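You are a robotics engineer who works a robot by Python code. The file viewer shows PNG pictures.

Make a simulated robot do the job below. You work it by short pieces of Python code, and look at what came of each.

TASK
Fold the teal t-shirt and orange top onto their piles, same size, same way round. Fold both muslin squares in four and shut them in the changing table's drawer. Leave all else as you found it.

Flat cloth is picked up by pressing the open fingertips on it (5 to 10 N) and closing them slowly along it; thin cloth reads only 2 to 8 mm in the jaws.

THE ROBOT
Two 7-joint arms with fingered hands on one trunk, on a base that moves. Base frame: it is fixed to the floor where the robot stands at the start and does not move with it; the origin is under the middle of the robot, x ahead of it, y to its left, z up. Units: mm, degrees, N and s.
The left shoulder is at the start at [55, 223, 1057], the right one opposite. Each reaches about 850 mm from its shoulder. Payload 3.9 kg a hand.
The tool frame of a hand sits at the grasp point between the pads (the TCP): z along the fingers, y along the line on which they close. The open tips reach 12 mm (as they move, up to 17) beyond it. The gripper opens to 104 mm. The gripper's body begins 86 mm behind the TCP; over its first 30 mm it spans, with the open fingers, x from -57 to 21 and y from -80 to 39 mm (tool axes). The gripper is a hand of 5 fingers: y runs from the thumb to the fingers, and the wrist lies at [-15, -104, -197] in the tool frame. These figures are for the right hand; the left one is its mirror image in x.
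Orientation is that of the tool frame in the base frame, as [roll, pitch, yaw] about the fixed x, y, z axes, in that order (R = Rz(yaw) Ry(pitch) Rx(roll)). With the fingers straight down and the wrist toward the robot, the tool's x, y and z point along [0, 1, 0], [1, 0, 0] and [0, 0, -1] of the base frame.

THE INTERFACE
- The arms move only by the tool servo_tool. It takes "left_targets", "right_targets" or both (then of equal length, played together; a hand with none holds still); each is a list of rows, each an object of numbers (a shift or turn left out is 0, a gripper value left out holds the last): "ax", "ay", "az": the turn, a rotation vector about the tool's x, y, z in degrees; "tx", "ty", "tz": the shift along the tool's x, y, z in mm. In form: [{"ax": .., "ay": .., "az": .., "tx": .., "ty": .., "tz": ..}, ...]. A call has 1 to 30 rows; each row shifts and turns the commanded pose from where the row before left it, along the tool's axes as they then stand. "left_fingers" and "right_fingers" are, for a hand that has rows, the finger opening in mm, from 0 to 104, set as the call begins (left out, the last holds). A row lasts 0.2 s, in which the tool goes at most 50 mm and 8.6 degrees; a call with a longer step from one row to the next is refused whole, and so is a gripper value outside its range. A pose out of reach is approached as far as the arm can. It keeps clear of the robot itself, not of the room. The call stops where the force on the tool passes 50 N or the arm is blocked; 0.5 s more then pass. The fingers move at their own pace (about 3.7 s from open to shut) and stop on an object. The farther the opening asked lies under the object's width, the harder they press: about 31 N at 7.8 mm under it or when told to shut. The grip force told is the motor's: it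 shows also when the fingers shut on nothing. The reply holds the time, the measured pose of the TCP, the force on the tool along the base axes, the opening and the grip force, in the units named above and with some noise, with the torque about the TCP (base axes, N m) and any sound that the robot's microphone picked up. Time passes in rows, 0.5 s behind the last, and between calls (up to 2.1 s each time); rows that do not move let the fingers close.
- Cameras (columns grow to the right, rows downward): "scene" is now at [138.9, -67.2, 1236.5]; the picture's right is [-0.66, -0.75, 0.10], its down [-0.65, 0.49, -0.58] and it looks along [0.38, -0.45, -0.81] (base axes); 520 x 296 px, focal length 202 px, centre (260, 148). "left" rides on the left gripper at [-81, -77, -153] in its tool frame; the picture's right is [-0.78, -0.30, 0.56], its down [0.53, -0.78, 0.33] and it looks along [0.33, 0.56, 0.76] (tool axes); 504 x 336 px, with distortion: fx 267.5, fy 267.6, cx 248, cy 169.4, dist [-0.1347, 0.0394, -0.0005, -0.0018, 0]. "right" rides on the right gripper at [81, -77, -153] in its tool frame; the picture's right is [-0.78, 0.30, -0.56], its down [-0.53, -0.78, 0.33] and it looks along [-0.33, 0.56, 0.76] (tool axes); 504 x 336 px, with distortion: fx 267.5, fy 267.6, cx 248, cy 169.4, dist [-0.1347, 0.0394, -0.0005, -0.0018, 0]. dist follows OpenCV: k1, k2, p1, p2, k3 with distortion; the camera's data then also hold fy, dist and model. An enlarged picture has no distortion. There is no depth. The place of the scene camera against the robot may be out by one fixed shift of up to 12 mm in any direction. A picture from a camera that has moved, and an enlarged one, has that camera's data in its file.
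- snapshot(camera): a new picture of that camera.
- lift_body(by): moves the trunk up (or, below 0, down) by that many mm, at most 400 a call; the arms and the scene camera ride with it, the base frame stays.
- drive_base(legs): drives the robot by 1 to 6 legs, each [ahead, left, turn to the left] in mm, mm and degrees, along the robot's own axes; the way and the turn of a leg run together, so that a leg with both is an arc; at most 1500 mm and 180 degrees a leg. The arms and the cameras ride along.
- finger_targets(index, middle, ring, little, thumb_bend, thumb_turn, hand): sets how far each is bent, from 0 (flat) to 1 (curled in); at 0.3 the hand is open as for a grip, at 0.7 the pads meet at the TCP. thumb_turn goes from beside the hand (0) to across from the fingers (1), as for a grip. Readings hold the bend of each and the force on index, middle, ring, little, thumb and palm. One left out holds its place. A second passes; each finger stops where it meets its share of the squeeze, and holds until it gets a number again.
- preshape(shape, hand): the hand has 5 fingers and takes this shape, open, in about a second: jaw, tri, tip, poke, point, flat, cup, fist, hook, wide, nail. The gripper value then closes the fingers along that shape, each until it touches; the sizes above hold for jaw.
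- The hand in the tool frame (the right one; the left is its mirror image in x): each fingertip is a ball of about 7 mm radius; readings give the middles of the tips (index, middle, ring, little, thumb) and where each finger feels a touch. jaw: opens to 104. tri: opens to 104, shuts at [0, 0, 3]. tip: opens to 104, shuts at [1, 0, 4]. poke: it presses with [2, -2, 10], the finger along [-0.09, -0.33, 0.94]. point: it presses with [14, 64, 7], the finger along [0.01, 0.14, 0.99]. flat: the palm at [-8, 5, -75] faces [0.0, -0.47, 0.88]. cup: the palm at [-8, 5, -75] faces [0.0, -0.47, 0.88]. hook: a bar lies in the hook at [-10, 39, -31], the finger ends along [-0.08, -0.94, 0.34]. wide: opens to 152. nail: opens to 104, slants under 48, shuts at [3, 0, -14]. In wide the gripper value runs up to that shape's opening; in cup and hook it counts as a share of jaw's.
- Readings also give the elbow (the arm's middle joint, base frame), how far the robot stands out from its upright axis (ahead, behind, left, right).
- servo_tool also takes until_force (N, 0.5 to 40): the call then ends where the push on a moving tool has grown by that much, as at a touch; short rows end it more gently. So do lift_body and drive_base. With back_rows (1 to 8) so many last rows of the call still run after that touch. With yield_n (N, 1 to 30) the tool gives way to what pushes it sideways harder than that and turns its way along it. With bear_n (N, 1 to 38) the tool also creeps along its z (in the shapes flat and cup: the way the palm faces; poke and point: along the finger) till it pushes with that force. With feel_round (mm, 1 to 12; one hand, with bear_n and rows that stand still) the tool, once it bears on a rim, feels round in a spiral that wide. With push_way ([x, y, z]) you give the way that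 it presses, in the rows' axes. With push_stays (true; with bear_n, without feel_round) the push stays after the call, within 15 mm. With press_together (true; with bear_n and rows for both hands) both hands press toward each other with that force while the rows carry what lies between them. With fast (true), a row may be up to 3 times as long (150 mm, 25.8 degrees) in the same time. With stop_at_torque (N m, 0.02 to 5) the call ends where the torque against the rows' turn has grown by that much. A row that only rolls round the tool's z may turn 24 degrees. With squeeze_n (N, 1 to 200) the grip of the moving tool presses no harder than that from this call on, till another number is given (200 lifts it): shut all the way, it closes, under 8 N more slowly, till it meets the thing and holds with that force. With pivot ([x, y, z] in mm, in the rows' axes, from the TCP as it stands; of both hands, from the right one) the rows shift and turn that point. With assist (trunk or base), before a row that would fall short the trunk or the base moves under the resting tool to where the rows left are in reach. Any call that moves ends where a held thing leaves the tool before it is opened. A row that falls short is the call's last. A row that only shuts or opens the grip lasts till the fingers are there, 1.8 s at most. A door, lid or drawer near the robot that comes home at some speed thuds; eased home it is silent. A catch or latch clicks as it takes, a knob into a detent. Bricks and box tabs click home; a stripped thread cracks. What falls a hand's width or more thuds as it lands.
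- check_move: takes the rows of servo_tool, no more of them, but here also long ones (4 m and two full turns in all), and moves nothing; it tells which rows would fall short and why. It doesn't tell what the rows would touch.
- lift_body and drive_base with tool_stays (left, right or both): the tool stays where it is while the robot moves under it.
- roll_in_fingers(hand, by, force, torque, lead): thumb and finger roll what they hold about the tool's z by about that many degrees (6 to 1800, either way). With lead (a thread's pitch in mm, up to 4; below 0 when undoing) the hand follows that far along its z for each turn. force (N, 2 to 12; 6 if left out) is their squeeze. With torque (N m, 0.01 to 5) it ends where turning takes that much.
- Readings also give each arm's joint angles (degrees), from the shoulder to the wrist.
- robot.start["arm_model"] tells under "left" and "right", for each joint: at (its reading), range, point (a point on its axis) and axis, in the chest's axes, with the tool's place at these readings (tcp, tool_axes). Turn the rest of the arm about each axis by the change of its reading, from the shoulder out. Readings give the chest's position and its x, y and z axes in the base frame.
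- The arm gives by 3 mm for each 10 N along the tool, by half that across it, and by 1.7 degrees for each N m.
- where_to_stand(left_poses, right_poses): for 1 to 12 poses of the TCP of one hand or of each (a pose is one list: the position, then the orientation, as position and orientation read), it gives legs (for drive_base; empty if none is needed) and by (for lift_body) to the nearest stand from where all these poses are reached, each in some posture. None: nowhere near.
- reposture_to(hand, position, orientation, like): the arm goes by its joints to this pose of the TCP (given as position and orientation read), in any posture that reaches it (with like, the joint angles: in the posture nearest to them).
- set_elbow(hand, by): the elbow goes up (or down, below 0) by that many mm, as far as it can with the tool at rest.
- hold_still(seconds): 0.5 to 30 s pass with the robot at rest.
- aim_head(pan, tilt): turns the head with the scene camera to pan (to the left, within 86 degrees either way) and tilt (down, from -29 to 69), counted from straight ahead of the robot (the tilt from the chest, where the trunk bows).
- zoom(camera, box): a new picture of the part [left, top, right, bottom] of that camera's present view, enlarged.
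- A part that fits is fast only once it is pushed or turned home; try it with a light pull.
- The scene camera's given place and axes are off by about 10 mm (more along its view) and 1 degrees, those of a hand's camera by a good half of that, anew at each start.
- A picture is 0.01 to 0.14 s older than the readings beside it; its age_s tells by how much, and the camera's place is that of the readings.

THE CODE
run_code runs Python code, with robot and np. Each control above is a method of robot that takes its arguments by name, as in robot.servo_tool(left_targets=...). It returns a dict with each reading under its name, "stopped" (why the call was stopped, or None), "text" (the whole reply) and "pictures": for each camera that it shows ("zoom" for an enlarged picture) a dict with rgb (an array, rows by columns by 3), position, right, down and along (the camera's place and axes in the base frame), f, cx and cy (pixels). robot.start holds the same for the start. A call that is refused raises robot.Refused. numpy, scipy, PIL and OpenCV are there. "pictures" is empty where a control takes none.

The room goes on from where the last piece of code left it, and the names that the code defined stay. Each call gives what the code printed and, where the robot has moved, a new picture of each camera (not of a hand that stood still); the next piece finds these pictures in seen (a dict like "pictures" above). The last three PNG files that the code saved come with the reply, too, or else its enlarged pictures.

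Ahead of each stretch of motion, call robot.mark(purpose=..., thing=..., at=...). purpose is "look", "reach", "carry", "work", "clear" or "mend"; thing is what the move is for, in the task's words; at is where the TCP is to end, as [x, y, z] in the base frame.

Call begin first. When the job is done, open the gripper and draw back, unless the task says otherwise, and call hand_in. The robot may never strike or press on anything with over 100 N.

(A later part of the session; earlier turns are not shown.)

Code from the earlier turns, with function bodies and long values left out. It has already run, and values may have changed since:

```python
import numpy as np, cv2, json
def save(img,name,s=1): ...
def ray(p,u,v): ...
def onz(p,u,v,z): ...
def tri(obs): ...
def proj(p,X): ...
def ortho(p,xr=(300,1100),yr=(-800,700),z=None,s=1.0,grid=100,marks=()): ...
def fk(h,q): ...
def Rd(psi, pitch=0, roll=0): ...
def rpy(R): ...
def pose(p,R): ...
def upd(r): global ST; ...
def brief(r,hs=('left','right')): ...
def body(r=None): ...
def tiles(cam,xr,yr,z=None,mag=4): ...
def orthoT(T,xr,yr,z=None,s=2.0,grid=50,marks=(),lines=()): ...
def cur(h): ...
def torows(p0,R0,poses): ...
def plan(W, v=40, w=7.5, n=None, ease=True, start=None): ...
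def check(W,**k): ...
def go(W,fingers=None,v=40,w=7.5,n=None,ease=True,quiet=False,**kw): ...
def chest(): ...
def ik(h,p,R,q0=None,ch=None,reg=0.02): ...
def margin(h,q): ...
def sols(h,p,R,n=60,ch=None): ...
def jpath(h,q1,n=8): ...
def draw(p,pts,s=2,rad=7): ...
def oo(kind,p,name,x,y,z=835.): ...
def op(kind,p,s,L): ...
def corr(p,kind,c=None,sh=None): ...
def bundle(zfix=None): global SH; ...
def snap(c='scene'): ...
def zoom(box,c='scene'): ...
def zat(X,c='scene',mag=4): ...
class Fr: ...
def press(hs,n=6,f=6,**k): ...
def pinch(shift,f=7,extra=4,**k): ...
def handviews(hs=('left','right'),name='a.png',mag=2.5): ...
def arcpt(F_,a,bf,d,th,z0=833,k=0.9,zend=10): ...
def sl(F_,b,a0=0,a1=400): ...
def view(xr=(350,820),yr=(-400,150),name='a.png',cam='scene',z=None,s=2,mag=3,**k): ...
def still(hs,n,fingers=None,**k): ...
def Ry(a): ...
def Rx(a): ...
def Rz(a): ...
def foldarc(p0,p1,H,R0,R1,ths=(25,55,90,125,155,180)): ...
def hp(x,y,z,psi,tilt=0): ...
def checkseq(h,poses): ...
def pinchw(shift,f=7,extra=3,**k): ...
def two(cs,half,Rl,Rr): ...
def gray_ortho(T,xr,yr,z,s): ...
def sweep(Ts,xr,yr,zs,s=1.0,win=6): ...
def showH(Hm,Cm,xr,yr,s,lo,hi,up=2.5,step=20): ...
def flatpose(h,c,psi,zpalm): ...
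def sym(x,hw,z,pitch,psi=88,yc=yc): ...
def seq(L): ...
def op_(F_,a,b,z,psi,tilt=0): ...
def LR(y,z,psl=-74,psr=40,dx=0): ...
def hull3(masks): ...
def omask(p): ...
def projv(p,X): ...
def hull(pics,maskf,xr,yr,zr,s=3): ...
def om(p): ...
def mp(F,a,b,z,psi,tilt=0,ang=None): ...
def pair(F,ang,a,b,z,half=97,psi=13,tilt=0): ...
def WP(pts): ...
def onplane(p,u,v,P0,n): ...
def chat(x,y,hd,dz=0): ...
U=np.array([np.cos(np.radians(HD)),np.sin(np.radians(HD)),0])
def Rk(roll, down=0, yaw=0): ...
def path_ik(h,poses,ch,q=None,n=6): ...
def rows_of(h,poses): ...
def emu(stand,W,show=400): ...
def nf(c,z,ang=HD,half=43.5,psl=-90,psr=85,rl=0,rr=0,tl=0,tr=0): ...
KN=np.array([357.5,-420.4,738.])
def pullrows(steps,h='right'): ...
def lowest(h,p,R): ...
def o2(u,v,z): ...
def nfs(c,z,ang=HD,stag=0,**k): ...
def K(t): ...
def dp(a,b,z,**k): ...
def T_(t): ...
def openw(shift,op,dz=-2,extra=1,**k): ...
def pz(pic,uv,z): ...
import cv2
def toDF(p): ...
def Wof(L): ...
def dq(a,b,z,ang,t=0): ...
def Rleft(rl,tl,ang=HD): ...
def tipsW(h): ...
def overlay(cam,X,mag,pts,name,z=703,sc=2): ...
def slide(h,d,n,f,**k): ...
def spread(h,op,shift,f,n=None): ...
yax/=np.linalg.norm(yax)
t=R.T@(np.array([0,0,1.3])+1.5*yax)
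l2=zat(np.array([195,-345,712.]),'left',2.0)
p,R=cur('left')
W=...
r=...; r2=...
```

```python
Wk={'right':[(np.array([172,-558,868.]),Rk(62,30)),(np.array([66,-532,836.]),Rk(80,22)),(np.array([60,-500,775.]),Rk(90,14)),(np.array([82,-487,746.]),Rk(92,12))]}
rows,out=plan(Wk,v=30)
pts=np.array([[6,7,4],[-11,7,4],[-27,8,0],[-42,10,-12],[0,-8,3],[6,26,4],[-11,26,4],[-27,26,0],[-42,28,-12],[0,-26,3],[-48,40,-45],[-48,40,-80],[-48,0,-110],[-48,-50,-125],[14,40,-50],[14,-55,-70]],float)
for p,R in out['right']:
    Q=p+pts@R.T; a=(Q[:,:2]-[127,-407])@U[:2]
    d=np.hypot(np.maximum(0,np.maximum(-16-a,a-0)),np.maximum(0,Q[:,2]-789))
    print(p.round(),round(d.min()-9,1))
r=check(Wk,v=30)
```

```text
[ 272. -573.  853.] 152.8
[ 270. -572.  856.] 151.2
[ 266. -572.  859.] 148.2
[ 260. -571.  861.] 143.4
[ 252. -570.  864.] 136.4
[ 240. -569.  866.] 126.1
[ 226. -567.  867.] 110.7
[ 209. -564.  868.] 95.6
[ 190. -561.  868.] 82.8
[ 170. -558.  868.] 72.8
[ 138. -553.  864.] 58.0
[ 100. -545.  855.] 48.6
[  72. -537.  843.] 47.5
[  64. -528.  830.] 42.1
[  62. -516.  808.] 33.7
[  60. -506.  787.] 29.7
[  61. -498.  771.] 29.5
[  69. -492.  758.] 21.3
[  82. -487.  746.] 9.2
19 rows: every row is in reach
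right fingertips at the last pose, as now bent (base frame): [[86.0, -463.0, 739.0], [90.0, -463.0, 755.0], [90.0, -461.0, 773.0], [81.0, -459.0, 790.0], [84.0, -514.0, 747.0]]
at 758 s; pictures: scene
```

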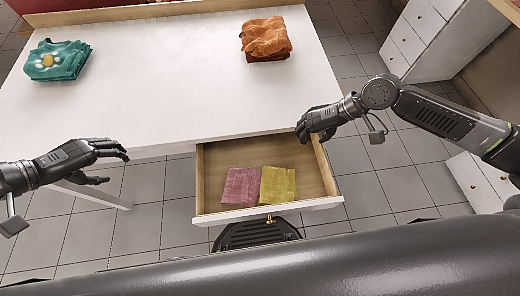

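```python
Wk={'right':[(np.array([172,-558,868.]),Rk(62,30)),(np.array([66,-532,836.]),Rk(80,22)),(np.array([60,-502,770.]),Rk(90,14)),(np.array([82,-488,730.]),Rk(92,12))]}
dpush=np.array([np.cos(np.radians(-2.4)),np.sin(np.radians(-2.4)),0])
Wall={'right':Wk['right']+[(np.array([82,-488,730.])+s*dpush,Rk(92,12)) for s in (100,200,295)]}
r=check(Wall,v=45)
r2=check(Wk,v=30)
if 'every row' in r['text'] and 'every row' in r2['text']:
    robot.mark(purpose='reach',thing="changing table's drawer",at=[82,-488,730])
    r=go(Wk,{'right':14},v=28)
    print(tipsW('right').round(1).tolist())
```

```text
29 rows: every row is in reach
right fingertips at the last pose, as now bent (base frame): [[381.0, -477.0, 722.0], [385.0, -477.0, 739.0], [385.0, -475.0, 756.0], [376.0, -473.0, 773.0], [379.0, -528.0, 730.0]]
20 rows: every row is in reach
right fingertips at the last pose, as now bent (base frame): [[86.0, -464.0, 723.0], [90.0, -464.0, 739.0], [90.0, -462.0, 757.0], [81.0, -460.0, 774.0], [84.0, -515.0, 730.0]]
t=763.4 stop=None
 r p=[82.5, -489.2, 730.5] o=[-171.9, 77.9, -175.2] F=[0.8, -0.7, -0.8] open=14.1 gf=0.0 q=[-54, 3, 1, 100, -52, 47, -47] el=[-311.0, -566.0, 1016.0]
 right joints allow a turn about the tool's z of: [100.0, -40.0]
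[[86.0, -476.3, 722.6], [89.0, -474.7, 739.9], [89.3, -473.8, 757.2], [79.7, -470.6, 774.8], [85.3, -503.8, 730.1]]
at 763 s; pictures: scene, right
```

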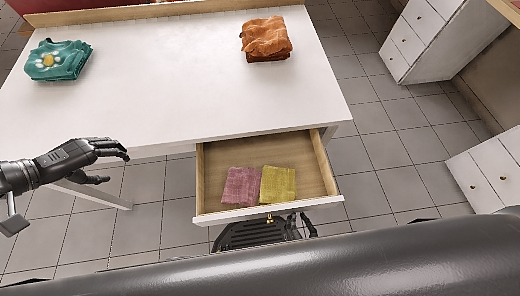

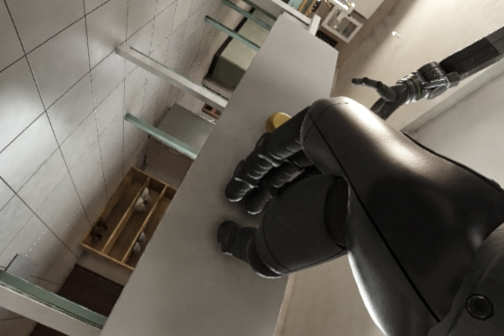

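```python
p0,R=cur('right'); t=R.T@dpush
def prow(steps): return [dict(tx=float(t[0]*s),ty=float(t[1]*s),tz=float(t[2]*s)) for s in steps]
robot.mark(purpose='work',thing="changing table's drawer",at=(p0+284*dpush).round().tolist())
steps=[4,5,5,7,9,12,15]+[17]*9+[14,12,10,8]
print(sum(steps))
r=upd(robot.servo_tool(right_targets=prow(steps))); brief(r,['right']); print(r['text'][:200])
z4=zat(np.array([350,-420,760.]),'scene',3); save(z4['rgb'],'a.png',2)
```

```text
254
t=767.8 stop=None
 r p=[332.5, -498.8, 729.5] o=[-171.8, 78.0, -174.9] F=[-5.9, -1.6, -1.0] open=14.4 gf=0.0 q=[-14, 20, -20, 89, -46, 20, -30] el=[-124.0, -667.0, 918.0]
 right_touch: [None, [-15.0, 12.6, 12.1], [-30.5, 13.9, 8.9], None, None]
 right joints allow a turn about the tool's z of: [90.0, -220.0]
time_s: 767.8
left_position: [265.7, -40.8, 915.8]
left_orientation: [166.2, -0.2, 39.6]
left_ft_force: [0.1, -0.8, 0.5]
left_wrist_torque: [0.15, 0.05, 0.02]
left_opening: 49.9
left_grip_force: 0.0
l
at 768 s; pictures: scene, right, a.png
```

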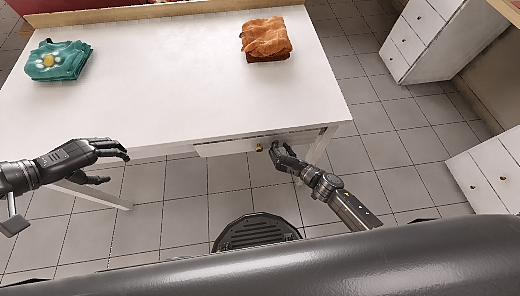

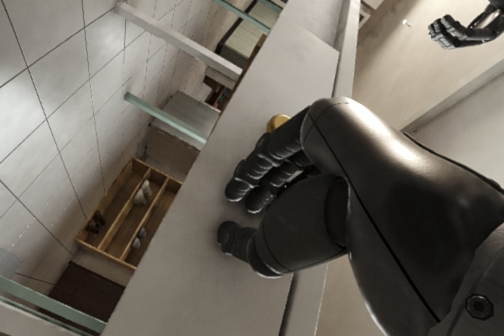

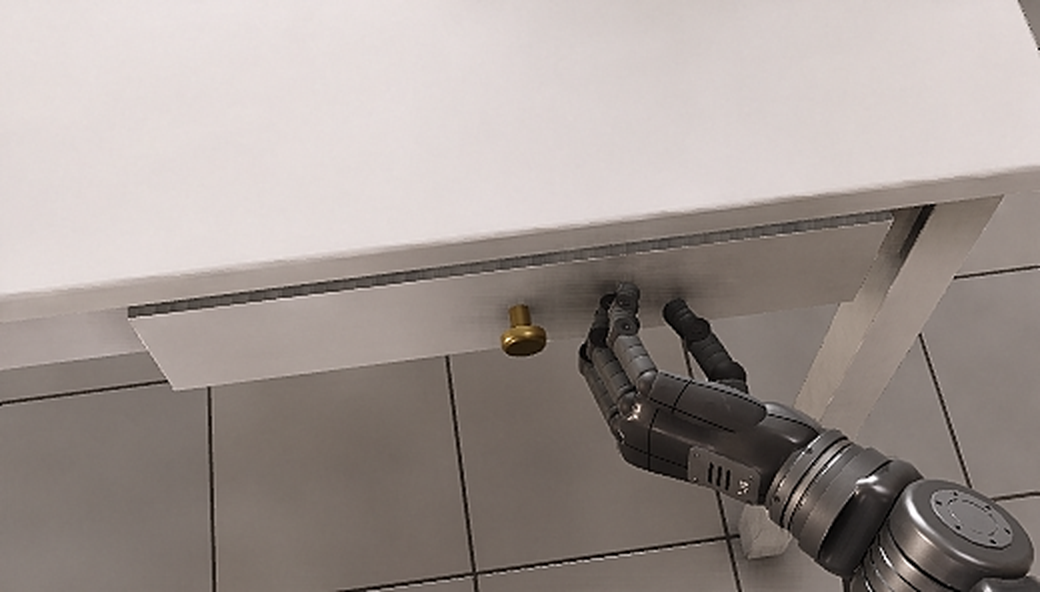

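```python
r=upd(robot.servo_tool(right_targets=prow([4]*5+[3]*3+[2]*10),until_force=9)); brief(r,['right']); print(tipsW('right').round(1).tolist())
print([l for l in r['text'].split('\n') if 'sound' in l.lower() or 'stop' in l.lower()])
z4=zat(np.array([370,-420,760.]),'scene',3); save(z4['rgb'],'a.png',2)
```

```text
t=770.8 stop=stopped in row 12 (right hand): the force on the tool changed by as much as was asked; the commanded pose now lies on the row's line, as far along as the tool got
 r p=[360.2, -498.5, 728.9] o=[-171.7, 78.1, -174.5] F=[-4.1, -2.0, -0.1] open=14.3 gf=0.0 q=[-10, 20, -22, 86, -46, 20, -28] el=[-98.0, -668.0, 914.0]
 right_touch: [None, [-14.2, 13.3, 12.5], None, None, None]
 right joints allow a turn about the tool's z of: [90.0, -200.0]
 stopped in row 12 (right hand): the force on the tool changed by as much as was asked; the commanded pose now lies on the row's line, as far along as the tool got
[[363.6, -485.6, 721.0], [368.6, -482.6, 737.7], [366.7, -483.1, 755.7], [357.1, -479.9, 773.2], [363.1, -513.1, 728.5]]
["stopped in row 12 (right hand): the force on the tool changed by as much as was asked; the commanded pose now lies on the row's line, as far along as the tool got"]
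at 771 s; pictures: scene, right, a.png
```

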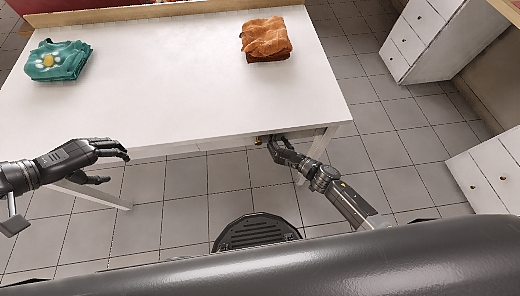

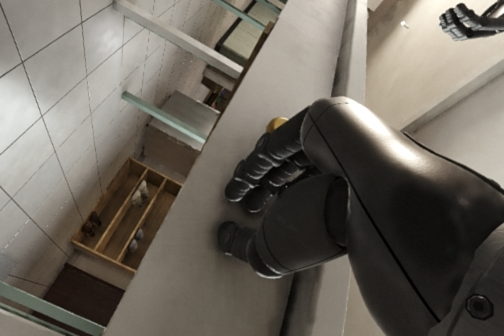

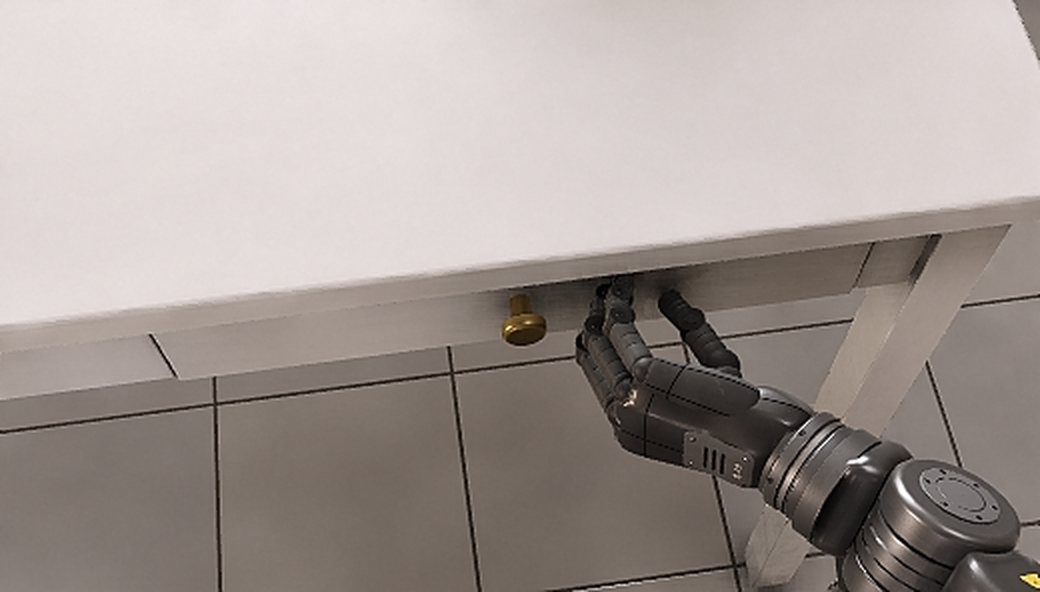

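```python
pic=zat(KN,'scene',6); im=cv2.resize(pic['rgb'],None,fx=2,fy=2,interpolation=cv2.INTER_CUBIC).copy()
for dx,col in [(0,(255,0,0)),(-10,(0,0,255))]:
    c=(np.array(proj(pic,np.array(KN)+dx*U))*2).astype(int); cv2.circle(im,tuple(c.tolist()),3,col,-1)
save(im,'a.png',1)
pl_=zat(np.array([392,-205,740.]),'left',5); ps_=zat(np.array([392,-205,720.]),'scene',6)
save(pl_['rgb'],'b.png',2); pr_=zat(np.array([368,-640,720.]),'scene',6); save(np.hstack([ps_['rgb'],pr_['rgb']]),'c.png',1.6)
```

```text
at 771 s; pictures: a.png, b.png, c.png
```

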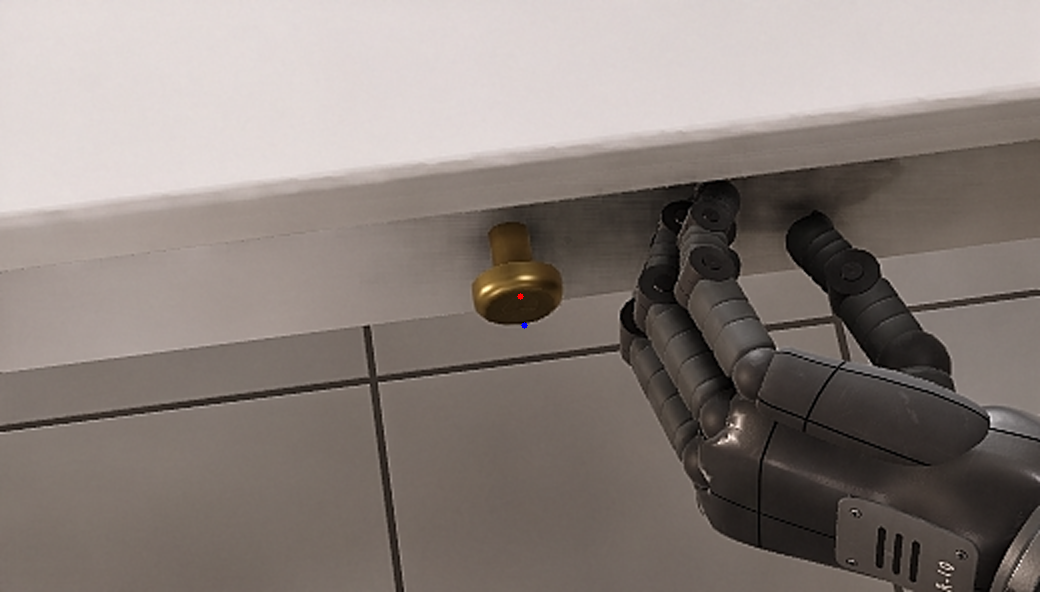

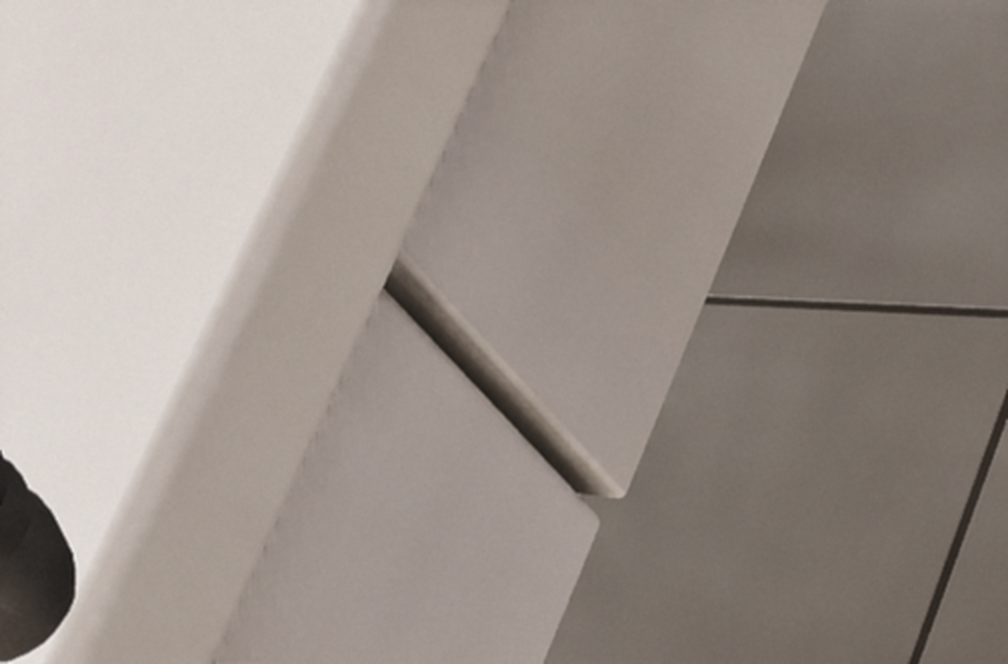

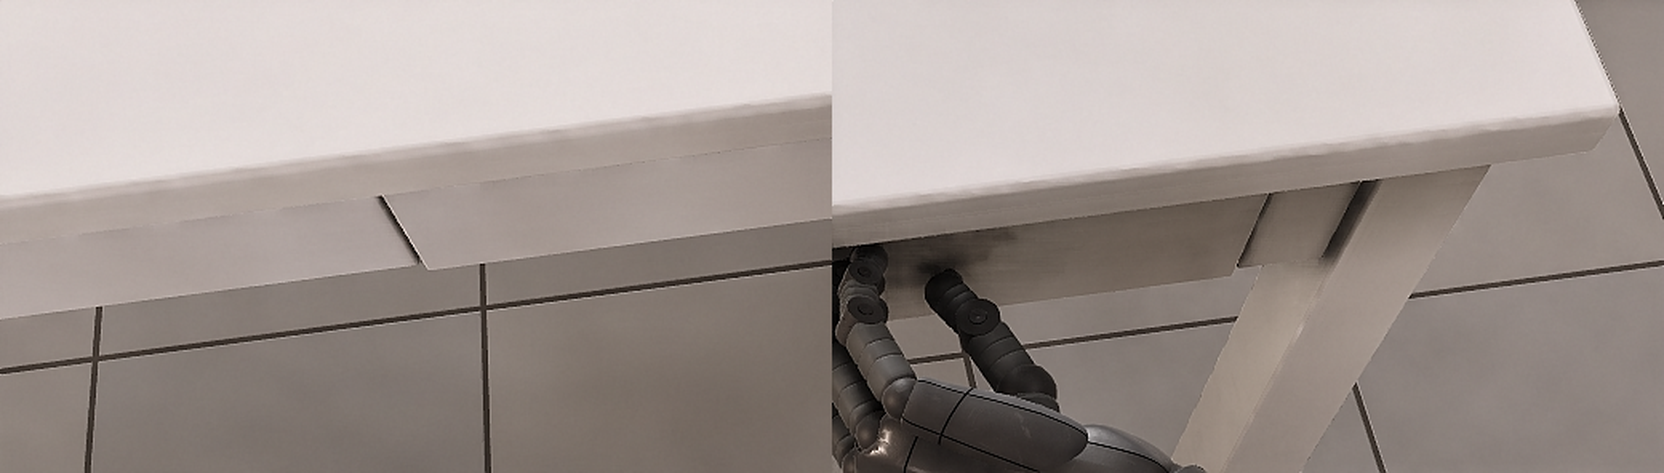

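```python
p,R=cur('right')
W={'right':[(p-45*dpush,R),(np.array([225,-530,745.]),Rk(88,14))]}
r=check(W,v=30)
if 'every row' in r['text']:
    robot.mark(purpose='clear',thing="changing table's drawer",at=[225,-530,745])
    r=go(W,{'right':60},n=9)
t1=zat(np.array([805,265,870.]),'scene',4.5); t2=zat(np.array([755,-525,880.]),'scene',5)
save(np.hstack([t1['rgb'],t2['rgb']]),'a.png',1.7)
pic=zat(KN,'scene',3); im=cv2.resize(pic['rgb'],None,fx=2,fy=2,interpolation=cv2.INTER_CUBIC).copy()
c=(np.array(proj(pic,np.array(KN)))*2).astype(int); cv2.circle(im,tuple(c.tolist()),2,(255,0,0),-1); save(im,'b.png',1)
```

```text
6 rows: every row is in reach
right fingertips at the last pose, as now bent (base frame): [[231.0, -516.0, 740.0], [236.0, -515.0, 756.0], [235.0, -517.0, 774.0], [227.0, -515.0, 792.0], [229.0, -545.0, 745.0]]
t=773.2 stop=None
 r p=[227.6, -530.1, 747.0] o=[173.9, 75.7, 170.2] F=[1.2, -1.0, -0.8] open=59.6 gf=0.0 q=[-34, 23, -11, 102, -41, 26, -33] el=[-220.0, -678.0, 963.0]
 right joints allow a turn about the tool's z of: [110.0, -200.0]
at 773 s; pictures: scene, right, a.png, b.png
```

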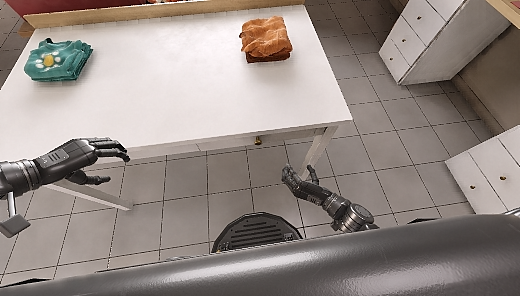

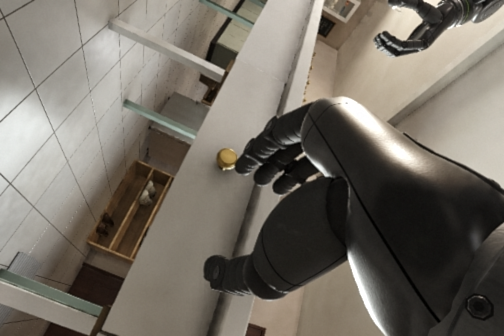

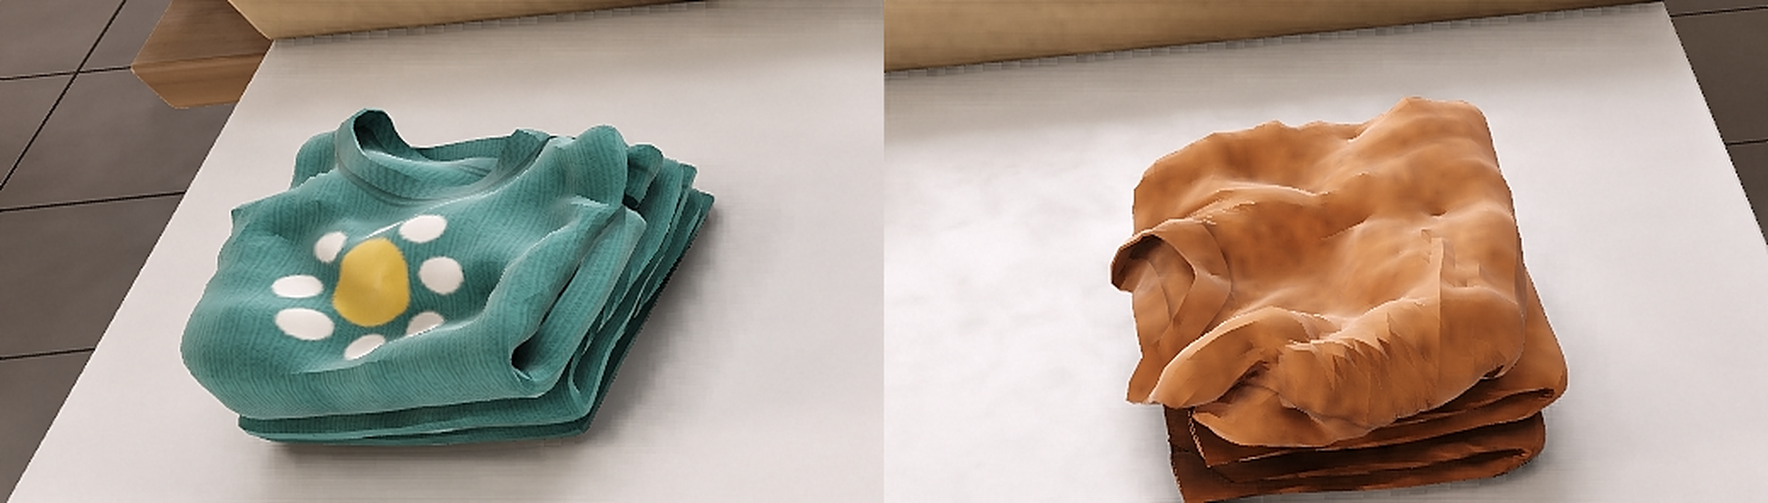

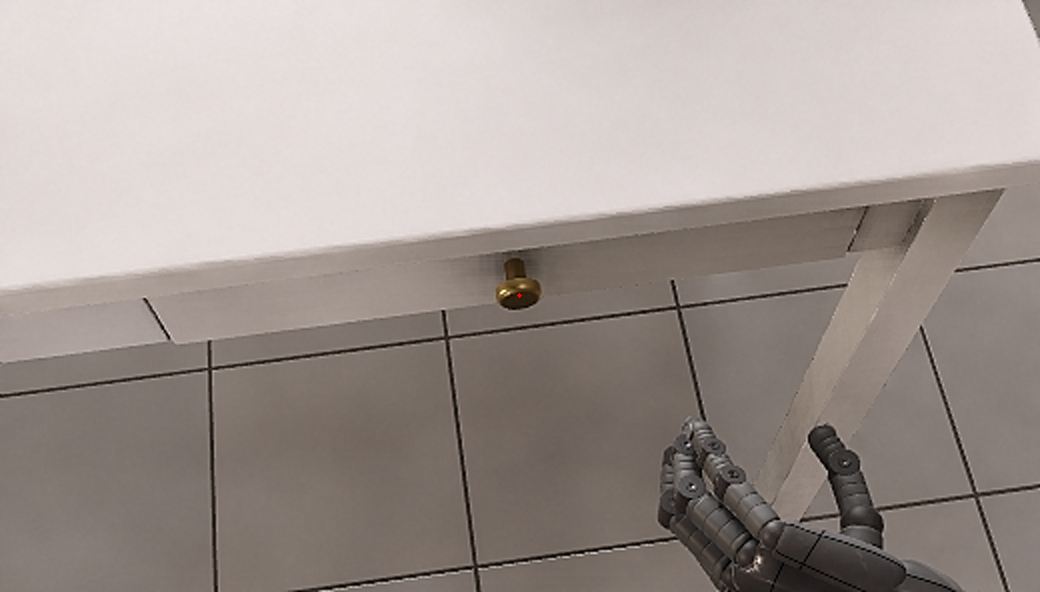

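Request:
hand_in()

```text
Handed in.
```

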